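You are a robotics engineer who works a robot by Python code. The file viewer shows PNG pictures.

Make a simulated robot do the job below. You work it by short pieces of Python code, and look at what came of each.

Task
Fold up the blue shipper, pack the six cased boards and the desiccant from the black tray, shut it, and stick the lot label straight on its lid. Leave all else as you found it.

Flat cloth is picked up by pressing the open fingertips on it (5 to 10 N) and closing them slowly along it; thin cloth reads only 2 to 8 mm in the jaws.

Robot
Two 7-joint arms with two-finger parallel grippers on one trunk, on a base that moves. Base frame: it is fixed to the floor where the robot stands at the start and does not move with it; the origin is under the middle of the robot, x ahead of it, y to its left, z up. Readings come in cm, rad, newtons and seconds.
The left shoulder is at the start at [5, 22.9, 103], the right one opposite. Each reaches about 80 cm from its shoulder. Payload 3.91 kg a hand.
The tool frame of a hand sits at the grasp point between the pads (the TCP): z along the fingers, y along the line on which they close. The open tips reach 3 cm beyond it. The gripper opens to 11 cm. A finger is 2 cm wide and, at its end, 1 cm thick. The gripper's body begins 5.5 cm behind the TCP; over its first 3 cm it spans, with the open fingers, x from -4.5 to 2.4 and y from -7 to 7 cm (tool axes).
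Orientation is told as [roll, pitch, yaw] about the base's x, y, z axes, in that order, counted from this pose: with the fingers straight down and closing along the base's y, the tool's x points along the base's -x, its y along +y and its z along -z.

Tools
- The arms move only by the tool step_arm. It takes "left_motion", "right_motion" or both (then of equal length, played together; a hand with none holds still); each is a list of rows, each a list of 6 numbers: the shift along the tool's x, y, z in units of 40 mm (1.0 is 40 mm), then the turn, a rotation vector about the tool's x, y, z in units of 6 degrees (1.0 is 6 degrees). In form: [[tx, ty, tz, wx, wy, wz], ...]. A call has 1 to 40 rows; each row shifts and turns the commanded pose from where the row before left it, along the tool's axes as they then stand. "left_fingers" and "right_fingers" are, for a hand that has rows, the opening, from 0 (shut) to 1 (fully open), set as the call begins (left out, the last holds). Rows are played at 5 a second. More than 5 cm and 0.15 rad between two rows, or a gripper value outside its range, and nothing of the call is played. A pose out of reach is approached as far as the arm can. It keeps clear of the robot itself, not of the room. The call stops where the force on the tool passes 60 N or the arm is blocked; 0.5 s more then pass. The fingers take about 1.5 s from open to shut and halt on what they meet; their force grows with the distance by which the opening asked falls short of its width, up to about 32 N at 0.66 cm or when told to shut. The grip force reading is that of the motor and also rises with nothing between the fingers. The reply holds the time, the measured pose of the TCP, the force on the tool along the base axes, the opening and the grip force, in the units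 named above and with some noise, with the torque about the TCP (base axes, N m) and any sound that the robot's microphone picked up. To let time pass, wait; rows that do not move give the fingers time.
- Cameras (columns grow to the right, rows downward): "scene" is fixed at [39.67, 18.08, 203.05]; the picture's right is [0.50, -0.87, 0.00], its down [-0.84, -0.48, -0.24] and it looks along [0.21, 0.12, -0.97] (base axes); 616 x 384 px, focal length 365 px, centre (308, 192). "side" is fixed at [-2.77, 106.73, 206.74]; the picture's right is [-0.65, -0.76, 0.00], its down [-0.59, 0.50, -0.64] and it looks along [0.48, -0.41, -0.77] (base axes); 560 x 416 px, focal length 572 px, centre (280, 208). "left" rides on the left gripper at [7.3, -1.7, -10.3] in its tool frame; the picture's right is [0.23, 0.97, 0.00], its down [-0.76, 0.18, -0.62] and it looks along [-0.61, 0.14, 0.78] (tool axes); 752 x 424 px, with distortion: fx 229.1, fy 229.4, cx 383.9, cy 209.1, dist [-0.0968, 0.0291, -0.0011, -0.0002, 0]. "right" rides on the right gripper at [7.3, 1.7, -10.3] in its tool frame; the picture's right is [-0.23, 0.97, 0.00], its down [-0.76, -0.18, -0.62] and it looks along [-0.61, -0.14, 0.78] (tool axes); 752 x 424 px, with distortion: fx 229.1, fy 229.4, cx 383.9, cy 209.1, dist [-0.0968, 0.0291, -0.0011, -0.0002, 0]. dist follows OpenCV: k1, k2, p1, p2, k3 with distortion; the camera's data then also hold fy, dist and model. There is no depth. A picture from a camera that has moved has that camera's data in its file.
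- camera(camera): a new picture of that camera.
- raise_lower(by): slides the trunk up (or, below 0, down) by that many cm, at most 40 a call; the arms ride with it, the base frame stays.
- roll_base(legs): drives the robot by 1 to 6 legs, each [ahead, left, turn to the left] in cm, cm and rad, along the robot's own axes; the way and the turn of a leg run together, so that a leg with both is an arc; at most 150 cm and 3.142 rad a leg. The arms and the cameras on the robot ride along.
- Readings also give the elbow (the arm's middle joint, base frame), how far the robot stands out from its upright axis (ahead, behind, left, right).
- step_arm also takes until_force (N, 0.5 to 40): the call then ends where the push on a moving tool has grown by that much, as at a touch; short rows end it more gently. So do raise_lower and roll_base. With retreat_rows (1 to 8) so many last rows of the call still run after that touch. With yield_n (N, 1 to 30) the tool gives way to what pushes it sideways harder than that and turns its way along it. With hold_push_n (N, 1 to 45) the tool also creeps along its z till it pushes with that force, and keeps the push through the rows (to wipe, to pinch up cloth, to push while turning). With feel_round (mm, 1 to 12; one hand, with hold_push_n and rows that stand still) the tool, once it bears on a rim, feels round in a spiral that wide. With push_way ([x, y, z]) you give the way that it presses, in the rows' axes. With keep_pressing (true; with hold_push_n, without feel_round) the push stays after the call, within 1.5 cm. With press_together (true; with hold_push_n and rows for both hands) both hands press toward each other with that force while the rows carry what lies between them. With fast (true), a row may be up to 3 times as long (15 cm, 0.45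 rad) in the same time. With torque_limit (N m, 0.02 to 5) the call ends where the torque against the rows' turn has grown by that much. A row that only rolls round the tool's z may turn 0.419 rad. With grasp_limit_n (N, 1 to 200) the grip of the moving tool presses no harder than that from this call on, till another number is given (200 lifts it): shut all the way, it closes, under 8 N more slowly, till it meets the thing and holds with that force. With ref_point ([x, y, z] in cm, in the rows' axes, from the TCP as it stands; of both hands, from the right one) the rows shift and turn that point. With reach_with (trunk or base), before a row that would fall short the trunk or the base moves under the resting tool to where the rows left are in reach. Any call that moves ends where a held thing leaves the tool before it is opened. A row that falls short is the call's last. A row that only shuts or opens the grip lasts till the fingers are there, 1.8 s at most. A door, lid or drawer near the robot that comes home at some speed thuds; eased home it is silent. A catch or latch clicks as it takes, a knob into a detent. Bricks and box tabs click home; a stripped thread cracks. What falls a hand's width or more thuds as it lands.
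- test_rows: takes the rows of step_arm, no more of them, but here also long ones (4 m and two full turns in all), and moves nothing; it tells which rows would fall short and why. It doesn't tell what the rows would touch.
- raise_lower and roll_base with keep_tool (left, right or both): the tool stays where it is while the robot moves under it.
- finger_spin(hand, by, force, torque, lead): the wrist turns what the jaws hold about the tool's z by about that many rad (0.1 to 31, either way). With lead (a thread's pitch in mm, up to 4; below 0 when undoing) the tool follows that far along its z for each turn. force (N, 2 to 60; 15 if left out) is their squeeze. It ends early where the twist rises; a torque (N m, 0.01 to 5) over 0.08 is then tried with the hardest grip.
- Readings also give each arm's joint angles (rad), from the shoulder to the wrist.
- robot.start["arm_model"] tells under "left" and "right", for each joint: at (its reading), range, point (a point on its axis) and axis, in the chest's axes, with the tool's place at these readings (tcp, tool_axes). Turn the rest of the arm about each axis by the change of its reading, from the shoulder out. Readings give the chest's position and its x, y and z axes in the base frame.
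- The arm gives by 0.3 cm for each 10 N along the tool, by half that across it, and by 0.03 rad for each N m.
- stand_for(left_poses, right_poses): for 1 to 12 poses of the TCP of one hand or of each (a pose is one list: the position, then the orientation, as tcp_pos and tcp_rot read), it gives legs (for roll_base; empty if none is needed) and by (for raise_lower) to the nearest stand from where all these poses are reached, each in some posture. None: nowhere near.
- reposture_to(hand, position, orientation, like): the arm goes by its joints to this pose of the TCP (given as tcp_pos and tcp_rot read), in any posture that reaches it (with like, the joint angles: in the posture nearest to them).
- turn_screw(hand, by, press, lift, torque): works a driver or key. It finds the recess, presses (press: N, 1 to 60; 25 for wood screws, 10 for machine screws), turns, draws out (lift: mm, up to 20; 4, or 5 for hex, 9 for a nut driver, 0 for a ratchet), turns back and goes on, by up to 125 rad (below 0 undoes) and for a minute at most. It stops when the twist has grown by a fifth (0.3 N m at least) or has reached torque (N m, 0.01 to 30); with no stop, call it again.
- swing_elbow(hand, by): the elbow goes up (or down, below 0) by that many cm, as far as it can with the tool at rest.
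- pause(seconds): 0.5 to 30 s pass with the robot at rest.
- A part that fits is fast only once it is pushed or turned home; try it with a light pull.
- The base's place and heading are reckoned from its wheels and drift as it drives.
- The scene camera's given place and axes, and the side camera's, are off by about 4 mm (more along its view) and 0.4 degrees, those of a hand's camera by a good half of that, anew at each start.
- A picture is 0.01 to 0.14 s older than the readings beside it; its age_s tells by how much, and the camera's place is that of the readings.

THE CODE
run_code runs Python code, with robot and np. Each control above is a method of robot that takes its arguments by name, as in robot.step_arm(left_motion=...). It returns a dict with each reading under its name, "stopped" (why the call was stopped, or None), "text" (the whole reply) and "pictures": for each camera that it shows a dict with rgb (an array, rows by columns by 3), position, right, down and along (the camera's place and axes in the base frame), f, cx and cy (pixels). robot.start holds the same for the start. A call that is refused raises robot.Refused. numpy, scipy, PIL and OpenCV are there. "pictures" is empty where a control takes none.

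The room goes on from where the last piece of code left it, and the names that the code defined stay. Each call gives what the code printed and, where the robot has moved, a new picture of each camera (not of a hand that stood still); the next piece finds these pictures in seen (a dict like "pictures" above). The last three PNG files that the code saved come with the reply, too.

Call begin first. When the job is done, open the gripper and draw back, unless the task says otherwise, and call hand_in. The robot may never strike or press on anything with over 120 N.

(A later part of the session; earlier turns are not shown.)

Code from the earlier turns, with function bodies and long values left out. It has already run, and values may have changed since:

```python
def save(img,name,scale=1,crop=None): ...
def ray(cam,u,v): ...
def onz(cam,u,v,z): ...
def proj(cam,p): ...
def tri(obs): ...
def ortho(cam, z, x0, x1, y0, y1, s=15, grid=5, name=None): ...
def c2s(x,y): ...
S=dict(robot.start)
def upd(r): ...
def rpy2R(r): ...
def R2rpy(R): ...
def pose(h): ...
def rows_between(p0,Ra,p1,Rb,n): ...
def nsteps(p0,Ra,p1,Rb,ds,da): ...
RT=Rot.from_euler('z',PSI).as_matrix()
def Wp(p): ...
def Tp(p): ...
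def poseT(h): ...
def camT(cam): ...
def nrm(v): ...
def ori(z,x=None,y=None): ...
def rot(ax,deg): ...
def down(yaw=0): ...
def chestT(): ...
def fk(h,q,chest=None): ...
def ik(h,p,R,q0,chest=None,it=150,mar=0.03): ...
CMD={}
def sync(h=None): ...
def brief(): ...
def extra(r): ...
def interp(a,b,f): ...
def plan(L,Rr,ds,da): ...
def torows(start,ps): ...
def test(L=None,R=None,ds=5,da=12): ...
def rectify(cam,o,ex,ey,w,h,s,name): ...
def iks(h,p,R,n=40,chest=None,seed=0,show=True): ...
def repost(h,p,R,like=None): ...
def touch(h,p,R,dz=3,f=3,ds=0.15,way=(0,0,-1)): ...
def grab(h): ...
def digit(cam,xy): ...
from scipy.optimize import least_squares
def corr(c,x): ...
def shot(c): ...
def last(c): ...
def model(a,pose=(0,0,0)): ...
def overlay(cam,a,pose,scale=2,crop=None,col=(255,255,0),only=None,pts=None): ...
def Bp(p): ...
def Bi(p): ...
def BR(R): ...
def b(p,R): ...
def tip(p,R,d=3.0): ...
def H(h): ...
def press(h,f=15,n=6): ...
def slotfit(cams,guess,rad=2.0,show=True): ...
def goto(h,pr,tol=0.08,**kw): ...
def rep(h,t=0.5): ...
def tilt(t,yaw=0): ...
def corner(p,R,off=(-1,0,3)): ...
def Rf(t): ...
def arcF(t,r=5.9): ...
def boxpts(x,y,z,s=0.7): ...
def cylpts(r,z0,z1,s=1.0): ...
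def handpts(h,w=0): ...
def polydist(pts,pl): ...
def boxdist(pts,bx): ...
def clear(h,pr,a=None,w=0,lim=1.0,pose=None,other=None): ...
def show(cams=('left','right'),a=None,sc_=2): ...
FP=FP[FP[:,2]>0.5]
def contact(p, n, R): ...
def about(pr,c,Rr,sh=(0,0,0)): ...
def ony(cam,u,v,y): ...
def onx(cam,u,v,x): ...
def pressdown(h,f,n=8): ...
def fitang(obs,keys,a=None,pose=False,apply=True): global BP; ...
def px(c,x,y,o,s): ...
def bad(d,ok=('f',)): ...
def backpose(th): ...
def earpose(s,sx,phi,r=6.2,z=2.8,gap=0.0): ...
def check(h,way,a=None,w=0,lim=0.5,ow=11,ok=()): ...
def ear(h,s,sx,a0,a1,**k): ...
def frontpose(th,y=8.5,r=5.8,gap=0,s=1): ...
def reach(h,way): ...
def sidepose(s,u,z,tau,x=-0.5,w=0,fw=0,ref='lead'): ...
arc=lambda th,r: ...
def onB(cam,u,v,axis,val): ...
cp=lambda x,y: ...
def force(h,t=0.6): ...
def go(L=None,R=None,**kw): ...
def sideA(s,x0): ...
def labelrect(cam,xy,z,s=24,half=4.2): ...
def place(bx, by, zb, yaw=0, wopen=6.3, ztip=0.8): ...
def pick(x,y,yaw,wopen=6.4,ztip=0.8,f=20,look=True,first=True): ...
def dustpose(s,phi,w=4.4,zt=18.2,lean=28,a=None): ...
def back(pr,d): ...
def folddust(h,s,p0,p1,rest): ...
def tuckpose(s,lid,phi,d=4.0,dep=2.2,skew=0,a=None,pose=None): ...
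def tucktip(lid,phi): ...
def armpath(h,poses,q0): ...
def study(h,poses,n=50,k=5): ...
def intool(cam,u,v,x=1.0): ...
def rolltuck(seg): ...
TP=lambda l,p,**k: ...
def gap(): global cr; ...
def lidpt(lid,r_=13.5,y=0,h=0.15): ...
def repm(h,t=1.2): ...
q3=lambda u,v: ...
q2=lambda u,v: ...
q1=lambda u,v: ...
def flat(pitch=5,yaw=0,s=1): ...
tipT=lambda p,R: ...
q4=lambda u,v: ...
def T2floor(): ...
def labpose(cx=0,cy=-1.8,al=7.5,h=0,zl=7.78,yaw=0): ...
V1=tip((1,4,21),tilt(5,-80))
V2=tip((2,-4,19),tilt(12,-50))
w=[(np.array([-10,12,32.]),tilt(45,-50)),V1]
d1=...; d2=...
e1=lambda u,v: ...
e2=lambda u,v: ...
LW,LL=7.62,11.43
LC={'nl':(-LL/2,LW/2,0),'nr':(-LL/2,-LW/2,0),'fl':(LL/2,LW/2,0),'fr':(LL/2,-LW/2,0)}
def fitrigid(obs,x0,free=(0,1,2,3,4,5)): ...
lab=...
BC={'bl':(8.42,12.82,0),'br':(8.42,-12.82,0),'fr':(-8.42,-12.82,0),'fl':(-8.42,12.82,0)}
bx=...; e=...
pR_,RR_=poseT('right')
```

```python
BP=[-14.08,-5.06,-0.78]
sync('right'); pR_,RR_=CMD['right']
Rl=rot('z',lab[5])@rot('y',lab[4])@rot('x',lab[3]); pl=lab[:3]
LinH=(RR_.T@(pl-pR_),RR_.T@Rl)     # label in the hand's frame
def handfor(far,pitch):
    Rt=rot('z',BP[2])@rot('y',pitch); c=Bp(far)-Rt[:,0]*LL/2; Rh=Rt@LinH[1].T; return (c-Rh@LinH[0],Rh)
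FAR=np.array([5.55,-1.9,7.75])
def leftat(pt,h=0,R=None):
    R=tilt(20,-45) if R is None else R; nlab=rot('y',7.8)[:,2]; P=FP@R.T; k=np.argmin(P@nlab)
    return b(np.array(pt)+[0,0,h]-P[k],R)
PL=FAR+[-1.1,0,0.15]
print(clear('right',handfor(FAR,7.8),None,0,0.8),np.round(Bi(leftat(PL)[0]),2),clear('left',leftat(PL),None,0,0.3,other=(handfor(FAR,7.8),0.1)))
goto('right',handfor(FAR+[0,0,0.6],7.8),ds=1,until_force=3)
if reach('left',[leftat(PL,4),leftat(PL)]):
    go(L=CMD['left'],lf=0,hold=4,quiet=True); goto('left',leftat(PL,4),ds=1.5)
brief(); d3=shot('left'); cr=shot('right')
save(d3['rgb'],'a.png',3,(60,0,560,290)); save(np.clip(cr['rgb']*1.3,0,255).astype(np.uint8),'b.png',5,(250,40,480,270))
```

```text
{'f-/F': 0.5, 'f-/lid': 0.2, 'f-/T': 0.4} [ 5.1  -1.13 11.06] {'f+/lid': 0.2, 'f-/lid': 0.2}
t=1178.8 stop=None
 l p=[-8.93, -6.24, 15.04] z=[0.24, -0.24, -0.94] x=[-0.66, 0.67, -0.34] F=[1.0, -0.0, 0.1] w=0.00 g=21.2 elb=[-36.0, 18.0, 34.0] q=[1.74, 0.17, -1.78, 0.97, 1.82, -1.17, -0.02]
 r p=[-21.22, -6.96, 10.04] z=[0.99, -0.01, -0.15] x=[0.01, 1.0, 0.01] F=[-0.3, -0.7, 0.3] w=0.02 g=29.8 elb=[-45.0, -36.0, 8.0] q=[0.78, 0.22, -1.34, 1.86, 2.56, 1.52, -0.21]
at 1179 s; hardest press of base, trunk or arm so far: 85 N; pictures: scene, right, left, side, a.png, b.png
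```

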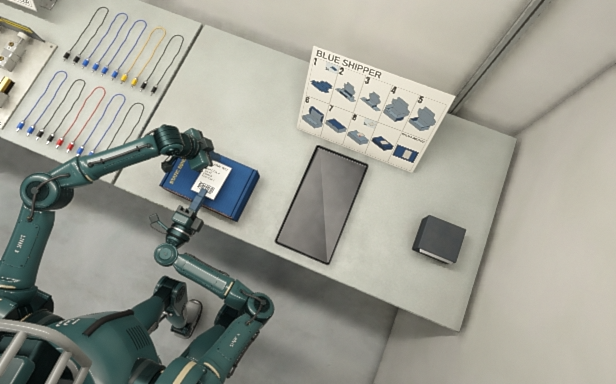

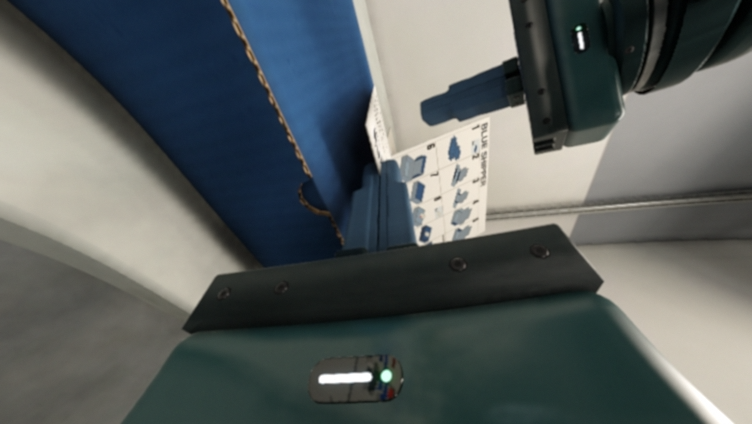

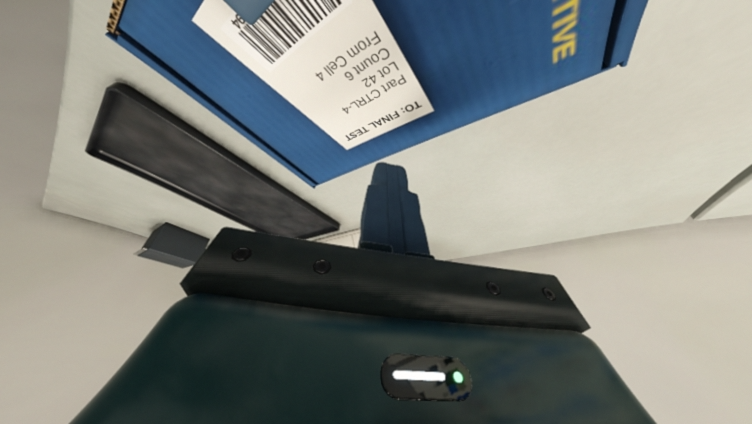

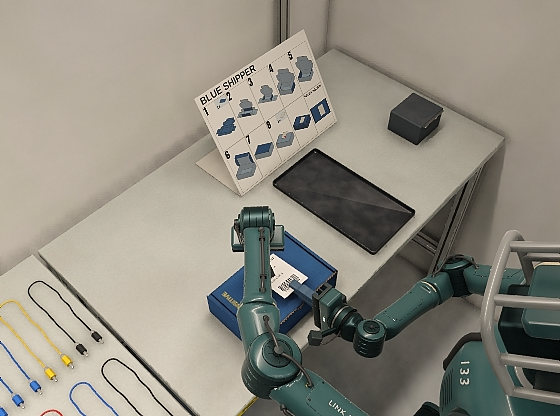

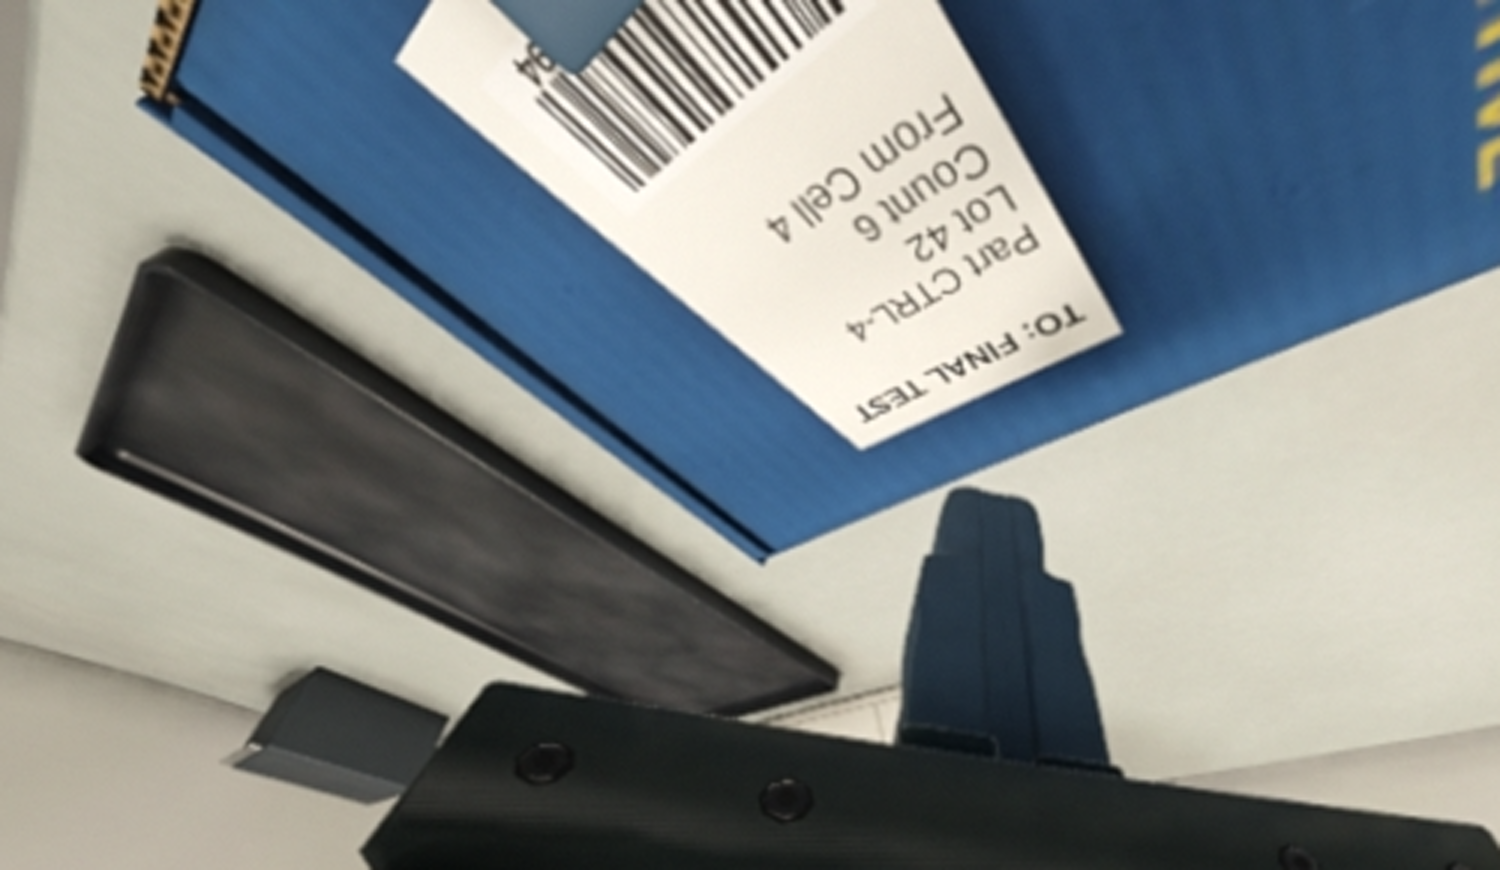

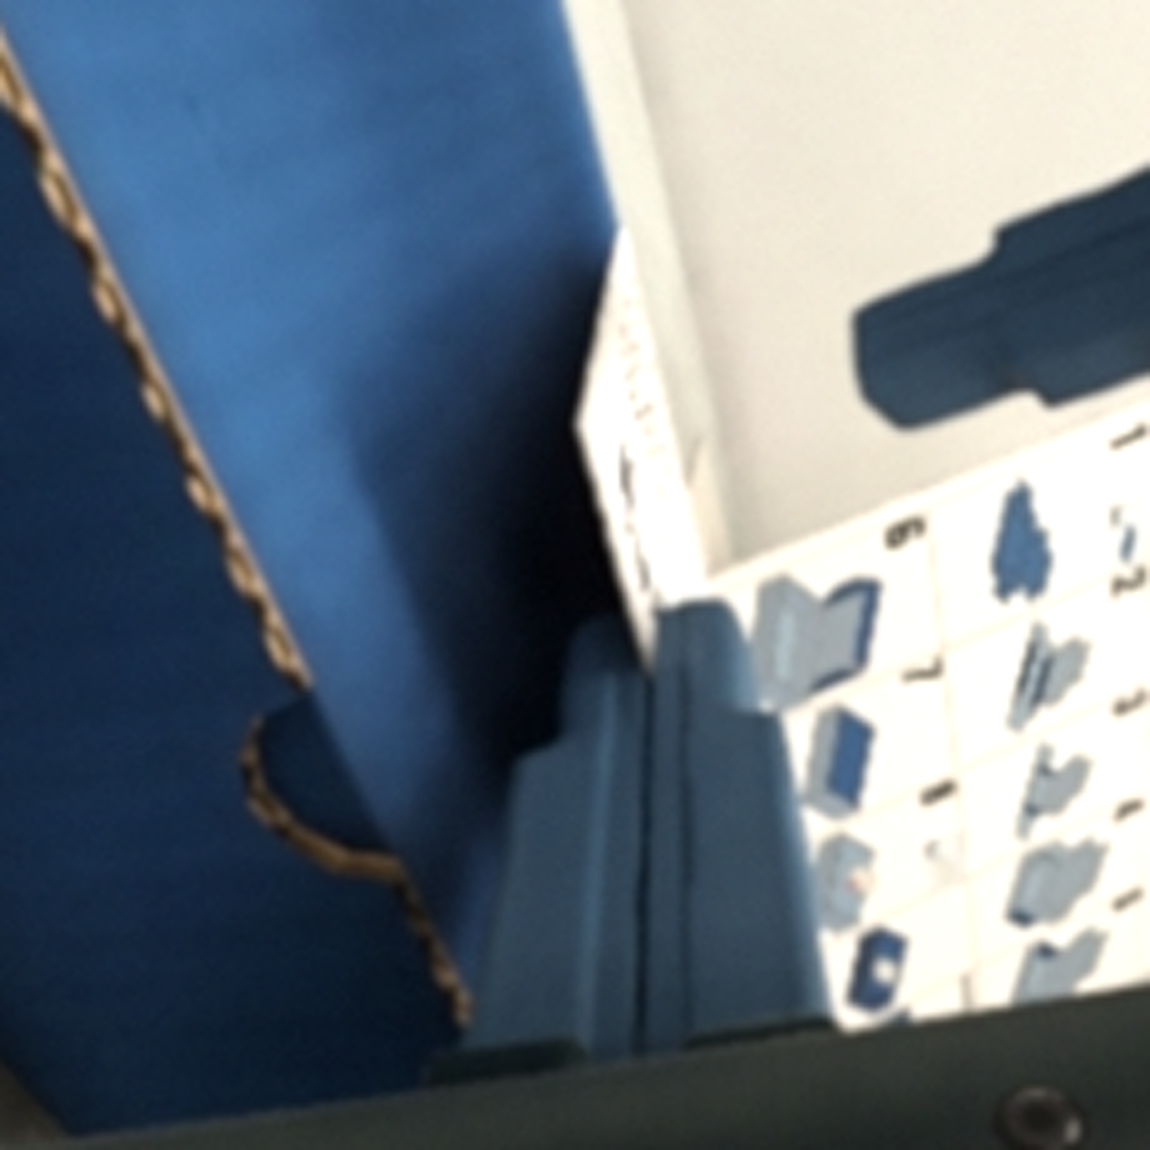

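```python
e3=lambda u,v:(d3,60+u/3-0.33,v/3-0.33)
pR_,RR_=poseT('right'); c_=pR_+RR_@LinH[0]
l2,e=fitrigid([(LC['nr'],e3(395,61)),(LC['fl'],e3(1124,333)),(LC['fr'],e3(862,451))],[*c_,0,7.8,-0.8],free=(0,1,2,5)); print('label',l2,e,np.round(c_,2))
b2,e=fitrigid([(BC['br'],e3(766,566)),(BC['fr'],e3(135,103)),(BC['bl'],(d3,627,66))],[-14,-5,7.8,0,0,0],free=(0,1,2,5)); print('box',b2,e)
for h in (0.35,0.2,0.05,-0.1,-0.2):
    go(R=handfor(FAR+[0,0,h],7.8),hold=1,quiet=True); force('right',1.0); Fm=np.array(S['right_mean force'])@RT; pR_,RR_=poseT('right')
    farz=(pR_+RR_@(LinH[0]+LinH[1][:,0]*LL/2)); print(h,np.round(Bi(farz),2),np.round(Fm,2),np.round(np.array(S['right_moment'])@RT,2))
    if Fm[2]>0.5: break
d4=shot('left'); cr=shot('right')
save(d4['rgb'],'a.png',3,(60,0,560,290)); save(np.clip(cr['rgb']*1.3,0,255).astype(np.uint8),'b.png',5,(250,40,480,270))
```

```text
label [-14.22  -6.84   8.97   0.     7.8   -0.86] 0.33 [-14.1   -6.98   9.15]
box [-14.12  -5.04   7.68   0.     0.    -0.96] 1.75
0.35 [ 5.6  -1.87  8.04] [-0.07 -0.13 -0.09] [-0.02  0.03  0.01]
0.2 [ 5.73 -2.02  7.92] [-0.44  0.    0.18] [ 0.02  0.01 -0.03]
0.05 [ 5.37 -1.65  7.79] [ 0.27 -0.16  0.2 ] [-0.01 -0.06  0.01]
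-0.1 [ 5.52 -2.1   7.8 ] [-0.24  0.68  1.04] [-0.04 -0.17  0.06]
at 1185 s; hardest press of base, trunk or arm so far: 85 N; pictures: scene, right, side, a.png, b.png
```

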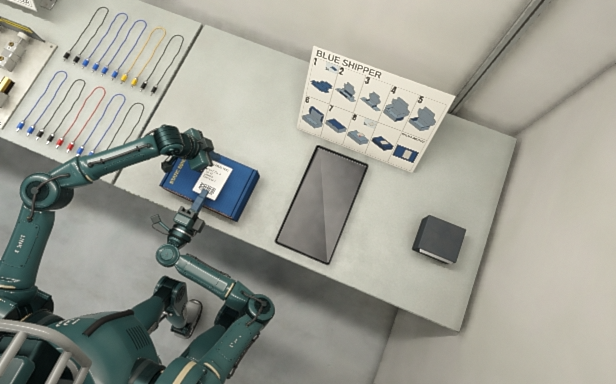

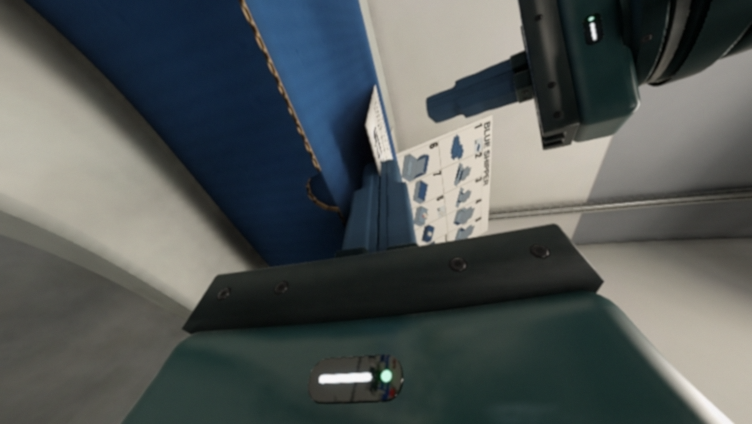

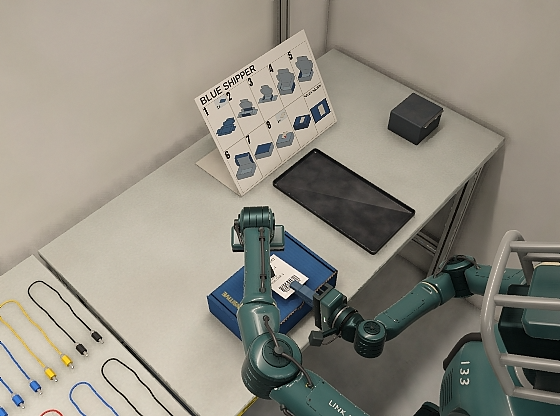

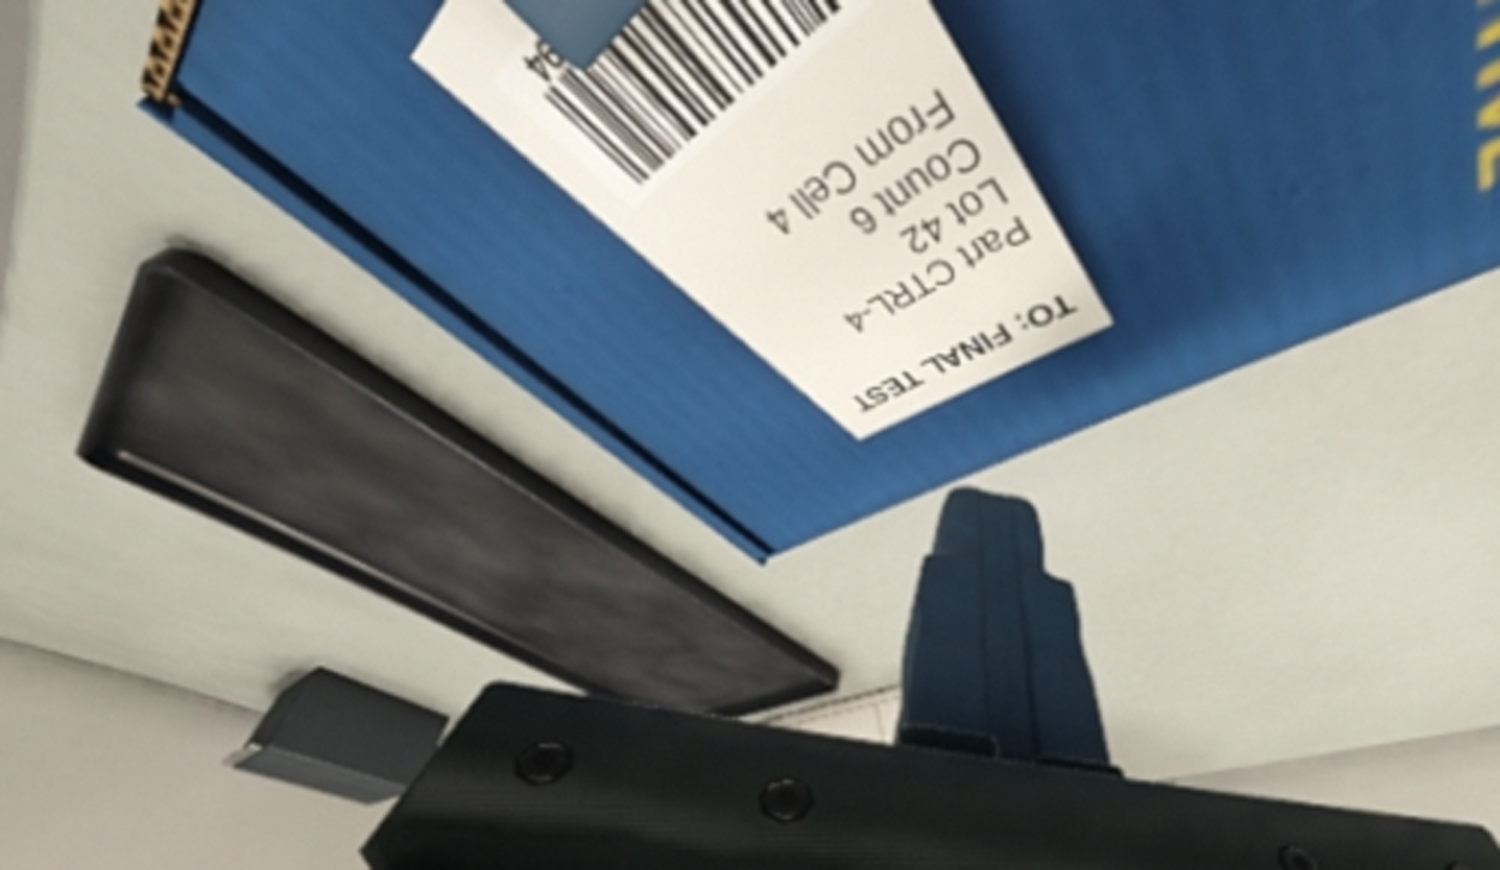

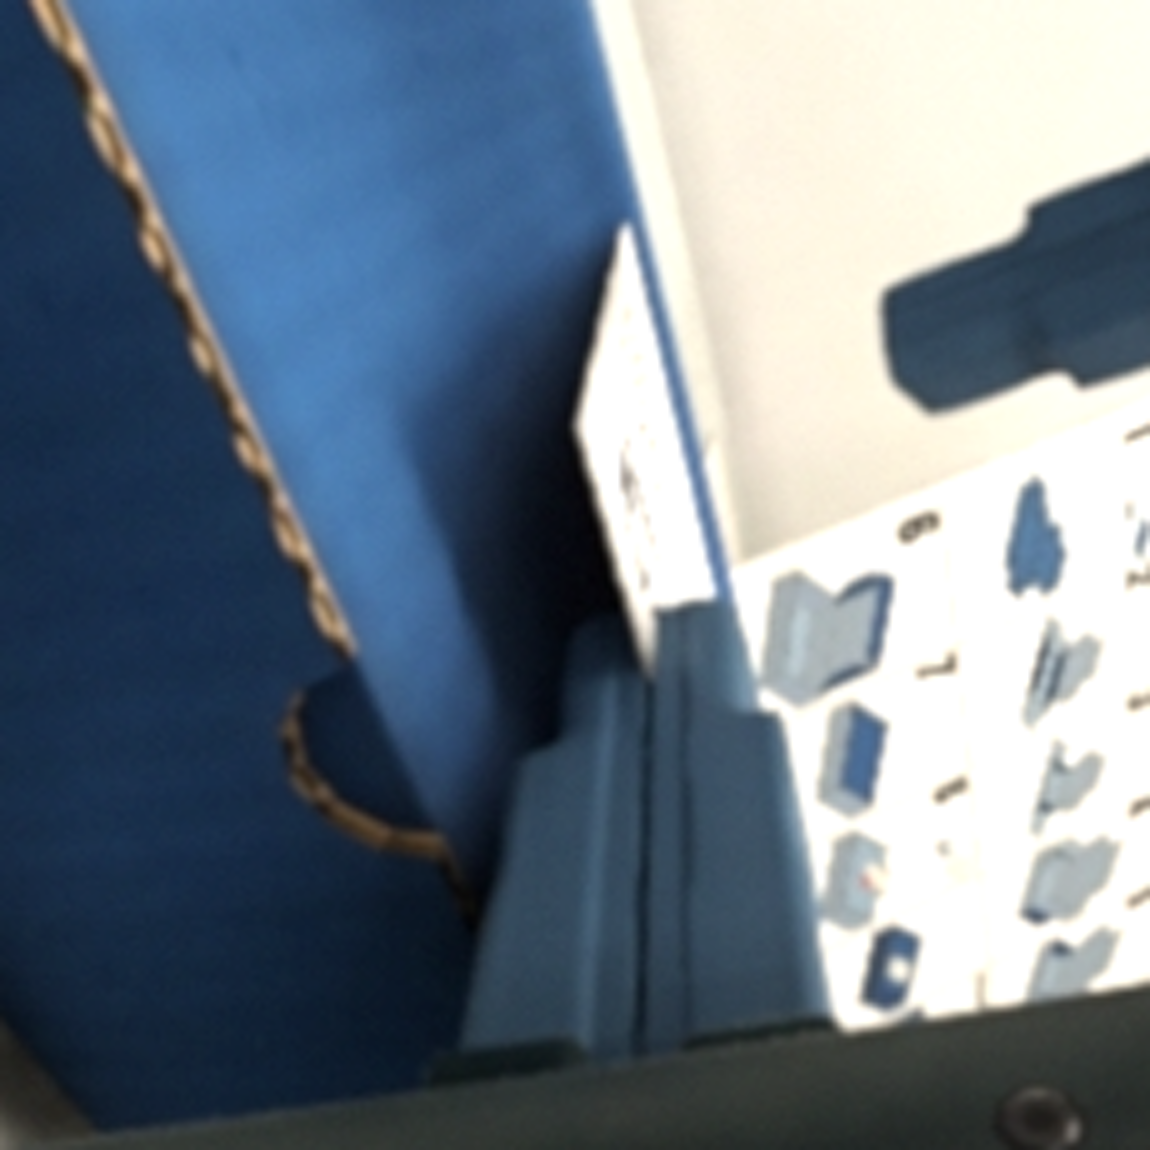

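```python
goto('left',leftat(PL,0.5),ds=1)
r=go(L=leftat(PL,-0.4),ds=0.1,until_force=1.8,quiet=True); repm('left',0.8)
r=pressdown('left',2.5,6); repm('left',0.8); repm('right',0.8); print(r['text'][-300:])
d4=shot('left'); cr=shot('right')
save(d4['rgb'],'a.png',3,(60,0,560,290)); save(np.clip(cr['rgb']*1.3,0,255).astype(np.uint8),'b.png',5,(250,40,480,270))
```

```text
tip [ 6.   -1.91  8.05] F [-0.   0.8  0. ]
      M [-0.02 -0.03  0.01] mean [0.18, -0.28, 0.63]
  tip [ 6.02 -1.9   8.01] F [ 1.2 -0.7  3.1]
      M [ 0.01  0.01 -0.04] mean [0.28, 0.12, 2.46]
  tip [-4.32 -2.23  8.99] F [ 1.  -0.9  0.7]
      M [-0.15 -0.15  0.03] mean [-0.3, 0.19, 1.14]
l left (down, up): [-37.2, 13.1]
robot x, y, heading: [-4.89, 51.84, 0.125]
stands out: [67.0, 29.5, 33.2, 33.6]
chest position: [-4.92, 52.15, 115.04]
chest axes: [[0.9923, 0.1241, 0.0003], [-0.1241, 0.9923, 0.0], [-0.0003, 0.0, 1.0]]
hardest press of base, trunk or arm so far: 85 N
stops so far: 1
at 1193 s; hardest press of base, trunk or arm so far: 85 N; pictures: scene, left, side, a.png, b.png
```

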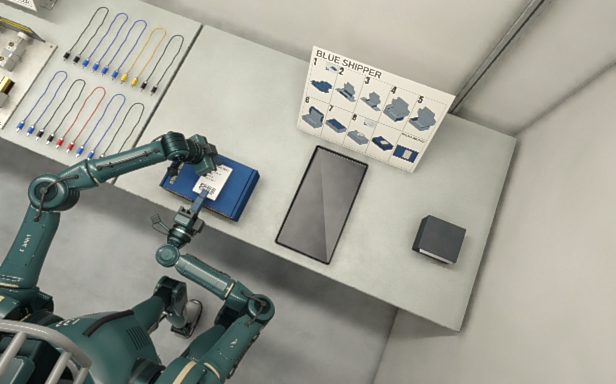

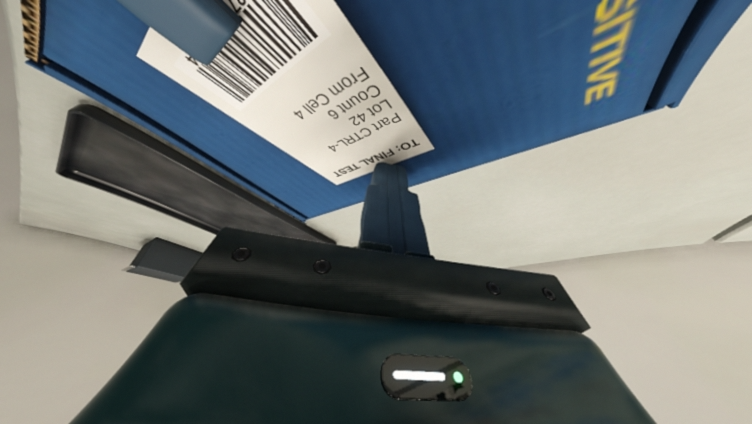

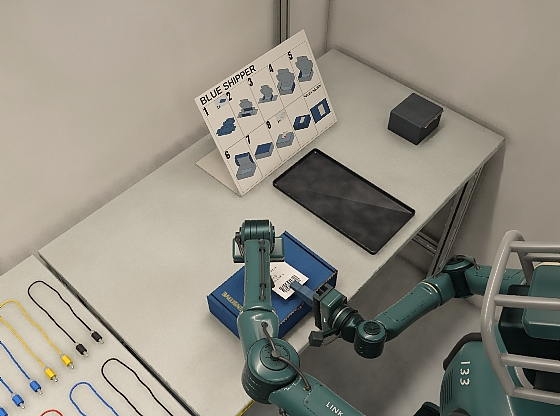

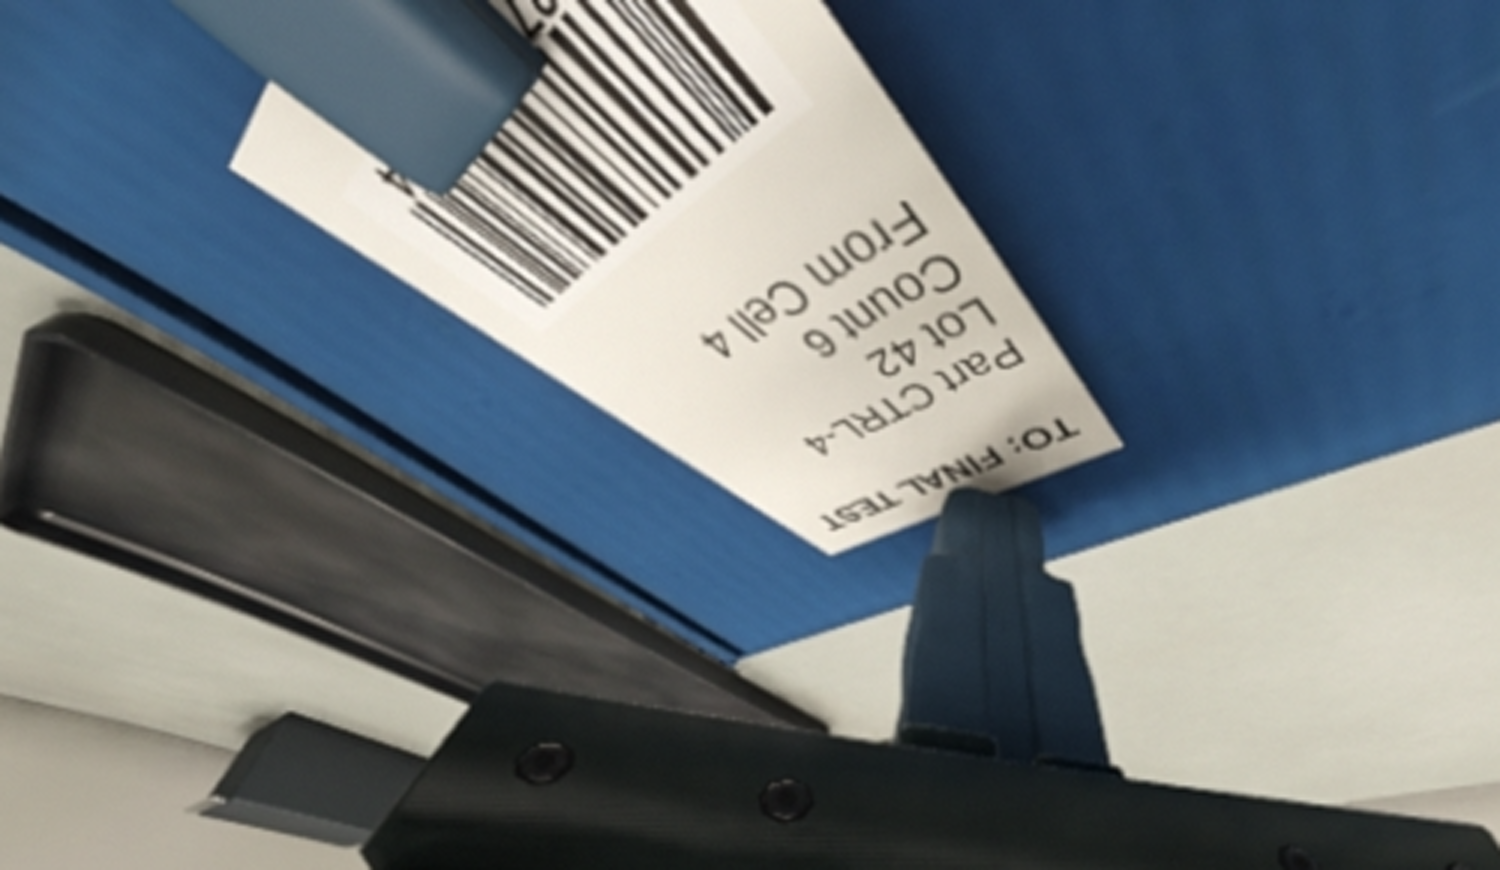

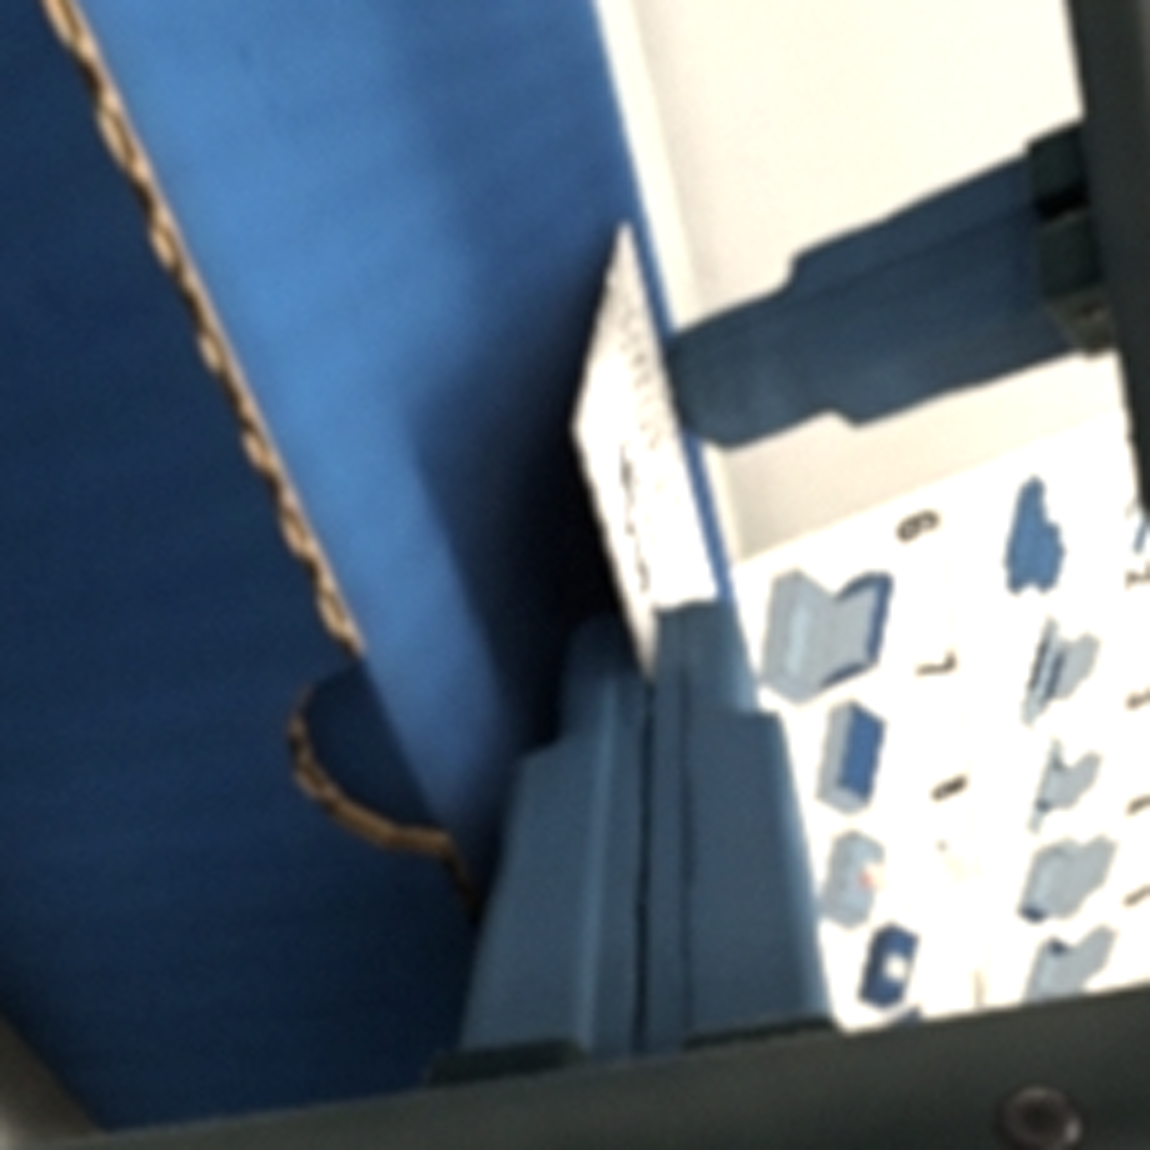

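```python
sync('left'); pL,RL=poseT('left')
go(L=(pL+[0,0,0.9],RL),ds=0.4,quiet=True); sync('left'); print(np.round(poseT('left')[0]-pL,2))
goto('left',(pL+[-1.0,-0.4,0.7],RL),ds=0.5)
r=go(L=(pL+[-1.0,-0.4,-0.2],RL),ds=0.1,until_force=1.8,quiet=True); repm('left',0.6)
r=pressdown('left',2.5,6); repm('left',0.8); repm('right',0.8)
d4=shot('left'); cr=shot('right')
save(d4['rgb'],'a.png',3,(60,0,560,290)); save(np.clip(cr['rgb']*1.3,0,255).astype(np.uint8),'b.png',5,(250,40,480,270))
```

```text
[-0.06 -0.09  0.79]
  !! stopped in row 8 (left hand): the force on the tool changed by as much as was asked; the commanded pose now lies on the row's line, as far along as the tool got
  tip [ 5.04 -2.2   8.24] F [-0.1  0.8 -0.3]
      M [0.   0.02 0.03] mean [-0.02, -0.29, 0.46]
  tip [ 5.03 -2.2   8.2 ] F [-0.2  0.4  2.5]
      M [-0.   -0.01 -0.03] mean [0.18, -0.05, 2.5]
  tip [-4.32 -2.25  9.04] F [ 0.6 -0.3  1.3]
      M [-0.09 -0.05  0.02] mean [0.19, 0.01, 0.23]
at 1201 s; hardest press of base, trunk or arm so far: 85 N; pictures: scene, left, side, a.png, b.png
```

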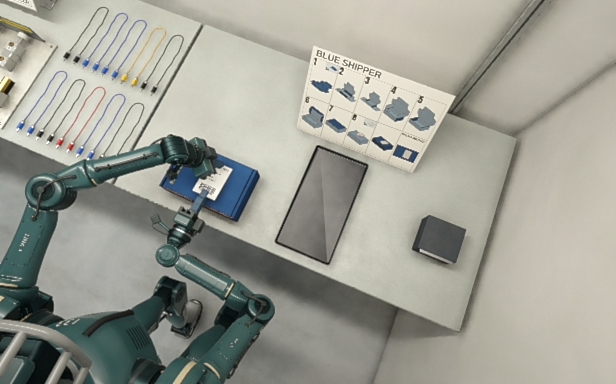

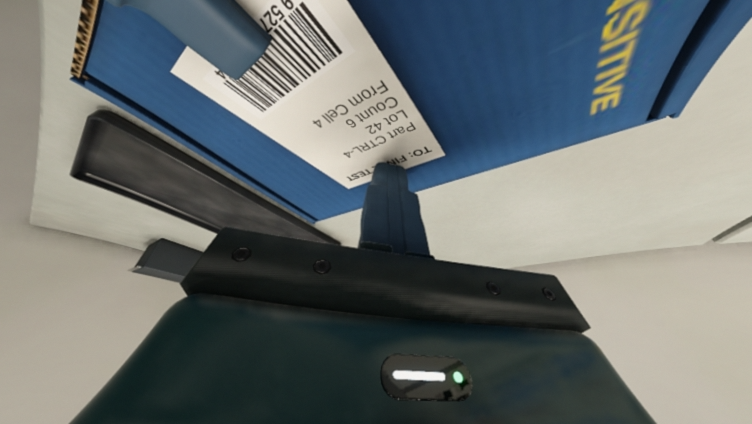

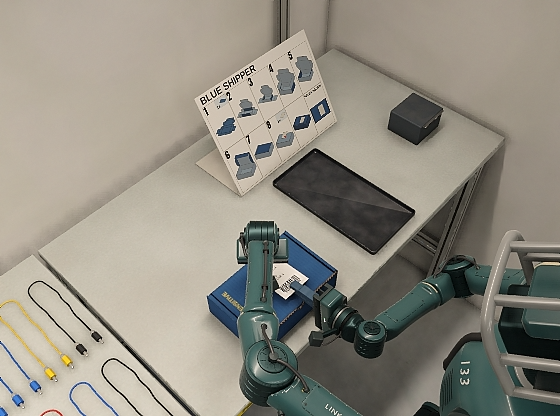

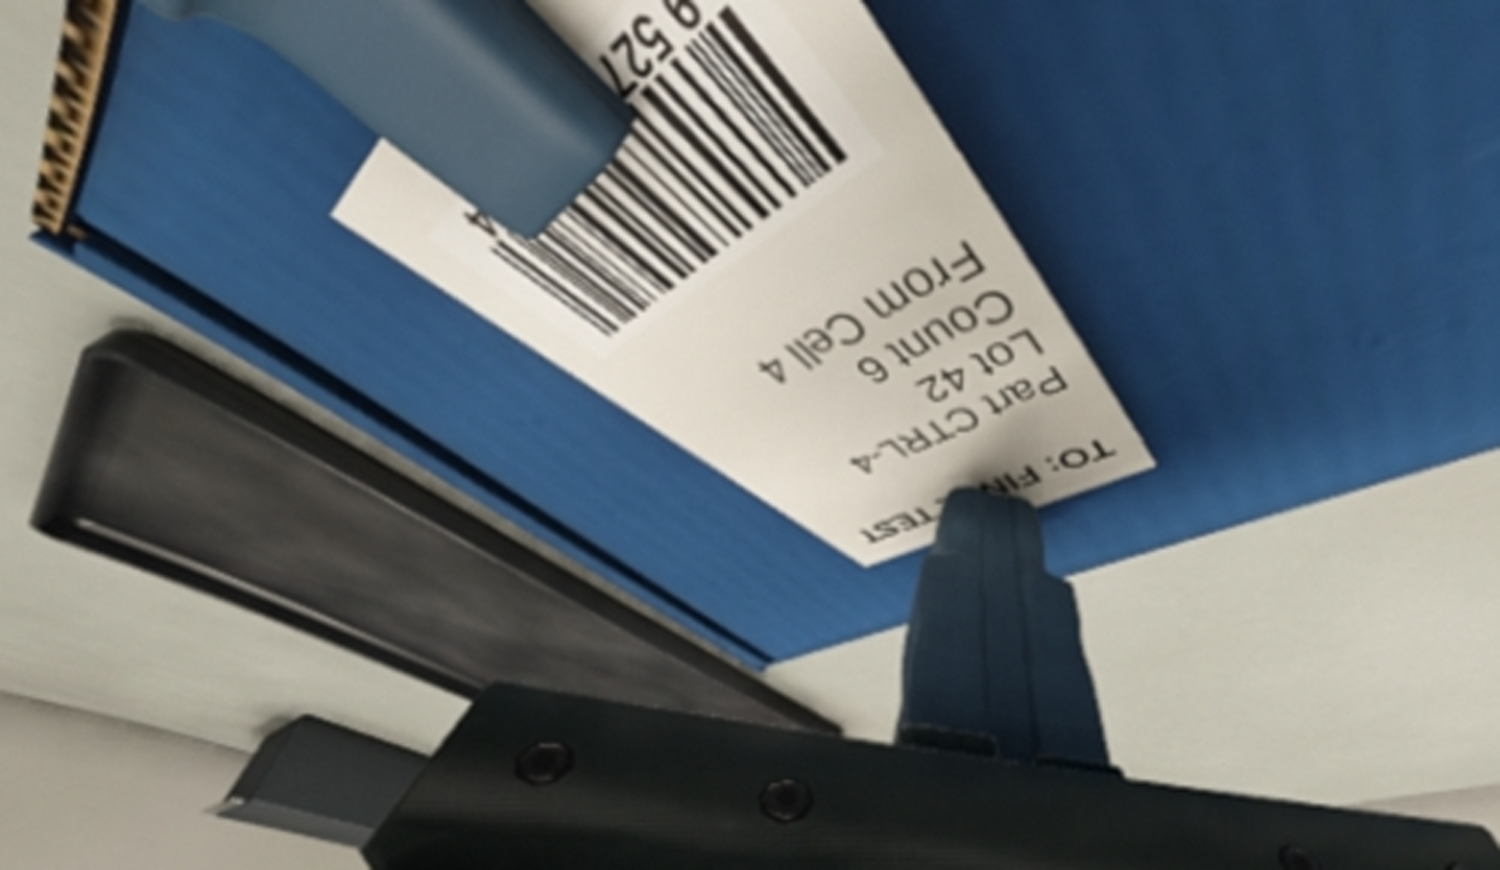

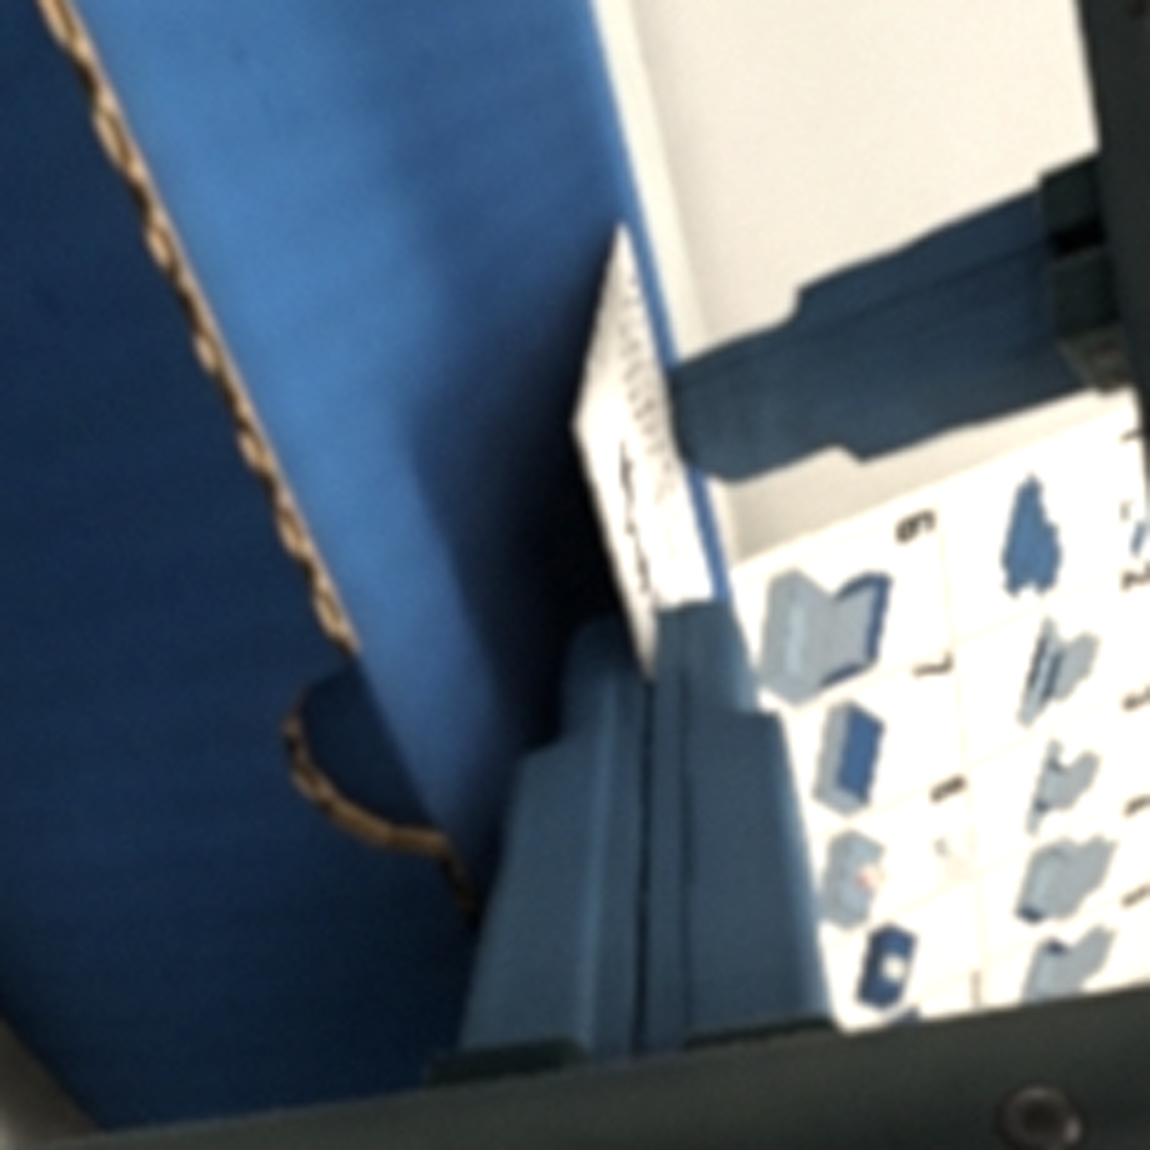

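```python
e4=lambda u,v:(d4,60+u/3-0.33,v/3-0.33)
l2,e=fitrigid([(LC['nr'],e4(330,214)),(LC['fl'],e4(1157,464)),(LC['fr'],e4(866,567))],[-14,-7,8.5,0,7.6,-0.8],free=(0,1,2,5)); print('label',l2,e)
b2,e=fitrigid([(BC['br'],e4(766,670)),(BC['fr'],e4(28,236)),(BC['bl'],(d4,678,117))],[-14,-5,7.8,0,0,0],free=(0,1,2,5)); print('box',b2,e)
pR_,RR_=CMD['right']; ex=rot('z',BP[2])[:,0]
go(R=(pR_+[0,0,0.15],RR_),rf=0.05,hold=4,quiet=True); print(S['right_grip_width']); repm('right',0.6); repm('left',0.5)
go(R=(pR_+[0,0,0.15]-1.2*ex,RR_),ds=0.2,quiet=True); repm('right',0.6)
d5=shot('left'); save(d5['rgb'],'a.png',3,(60,0,560,290))
cr=shot('right'); save(np.clip(cr['rgb']*1.3,0,255).astype(np.uint8),'b.png',5,(250,40,480,270))
```

```text
label [-14.4   -6.94   8.53   0.     7.6   -0.59] 0.21
box [-14.28  -4.94   7.75   0.     0.    -0.86] 2.26
0.6
  tip [-4.28 -1.89  8.85] F [-0.3  0.8 -0.8]
      M [-0.   -0.01  0.01] mean [-0.04, 0.26, -0.53]
  tip [ 5.   -2.15  8.11] F [ 1.2 -0.3  2.7]
      M [-0.04  0.    0.01] mean [0.52, -0.15, 2.46]
  tip [-5.51 -1.91  9.04] F [ 0.5  0.  -0.1]
      M [0.04 0.02 0.02] mean [-0.38, -0.24, -0.36]
at 1205 s; hardest press of base, trunk or arm so far: 85 N; pictures: scene, right, side, a.png, b.png
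```

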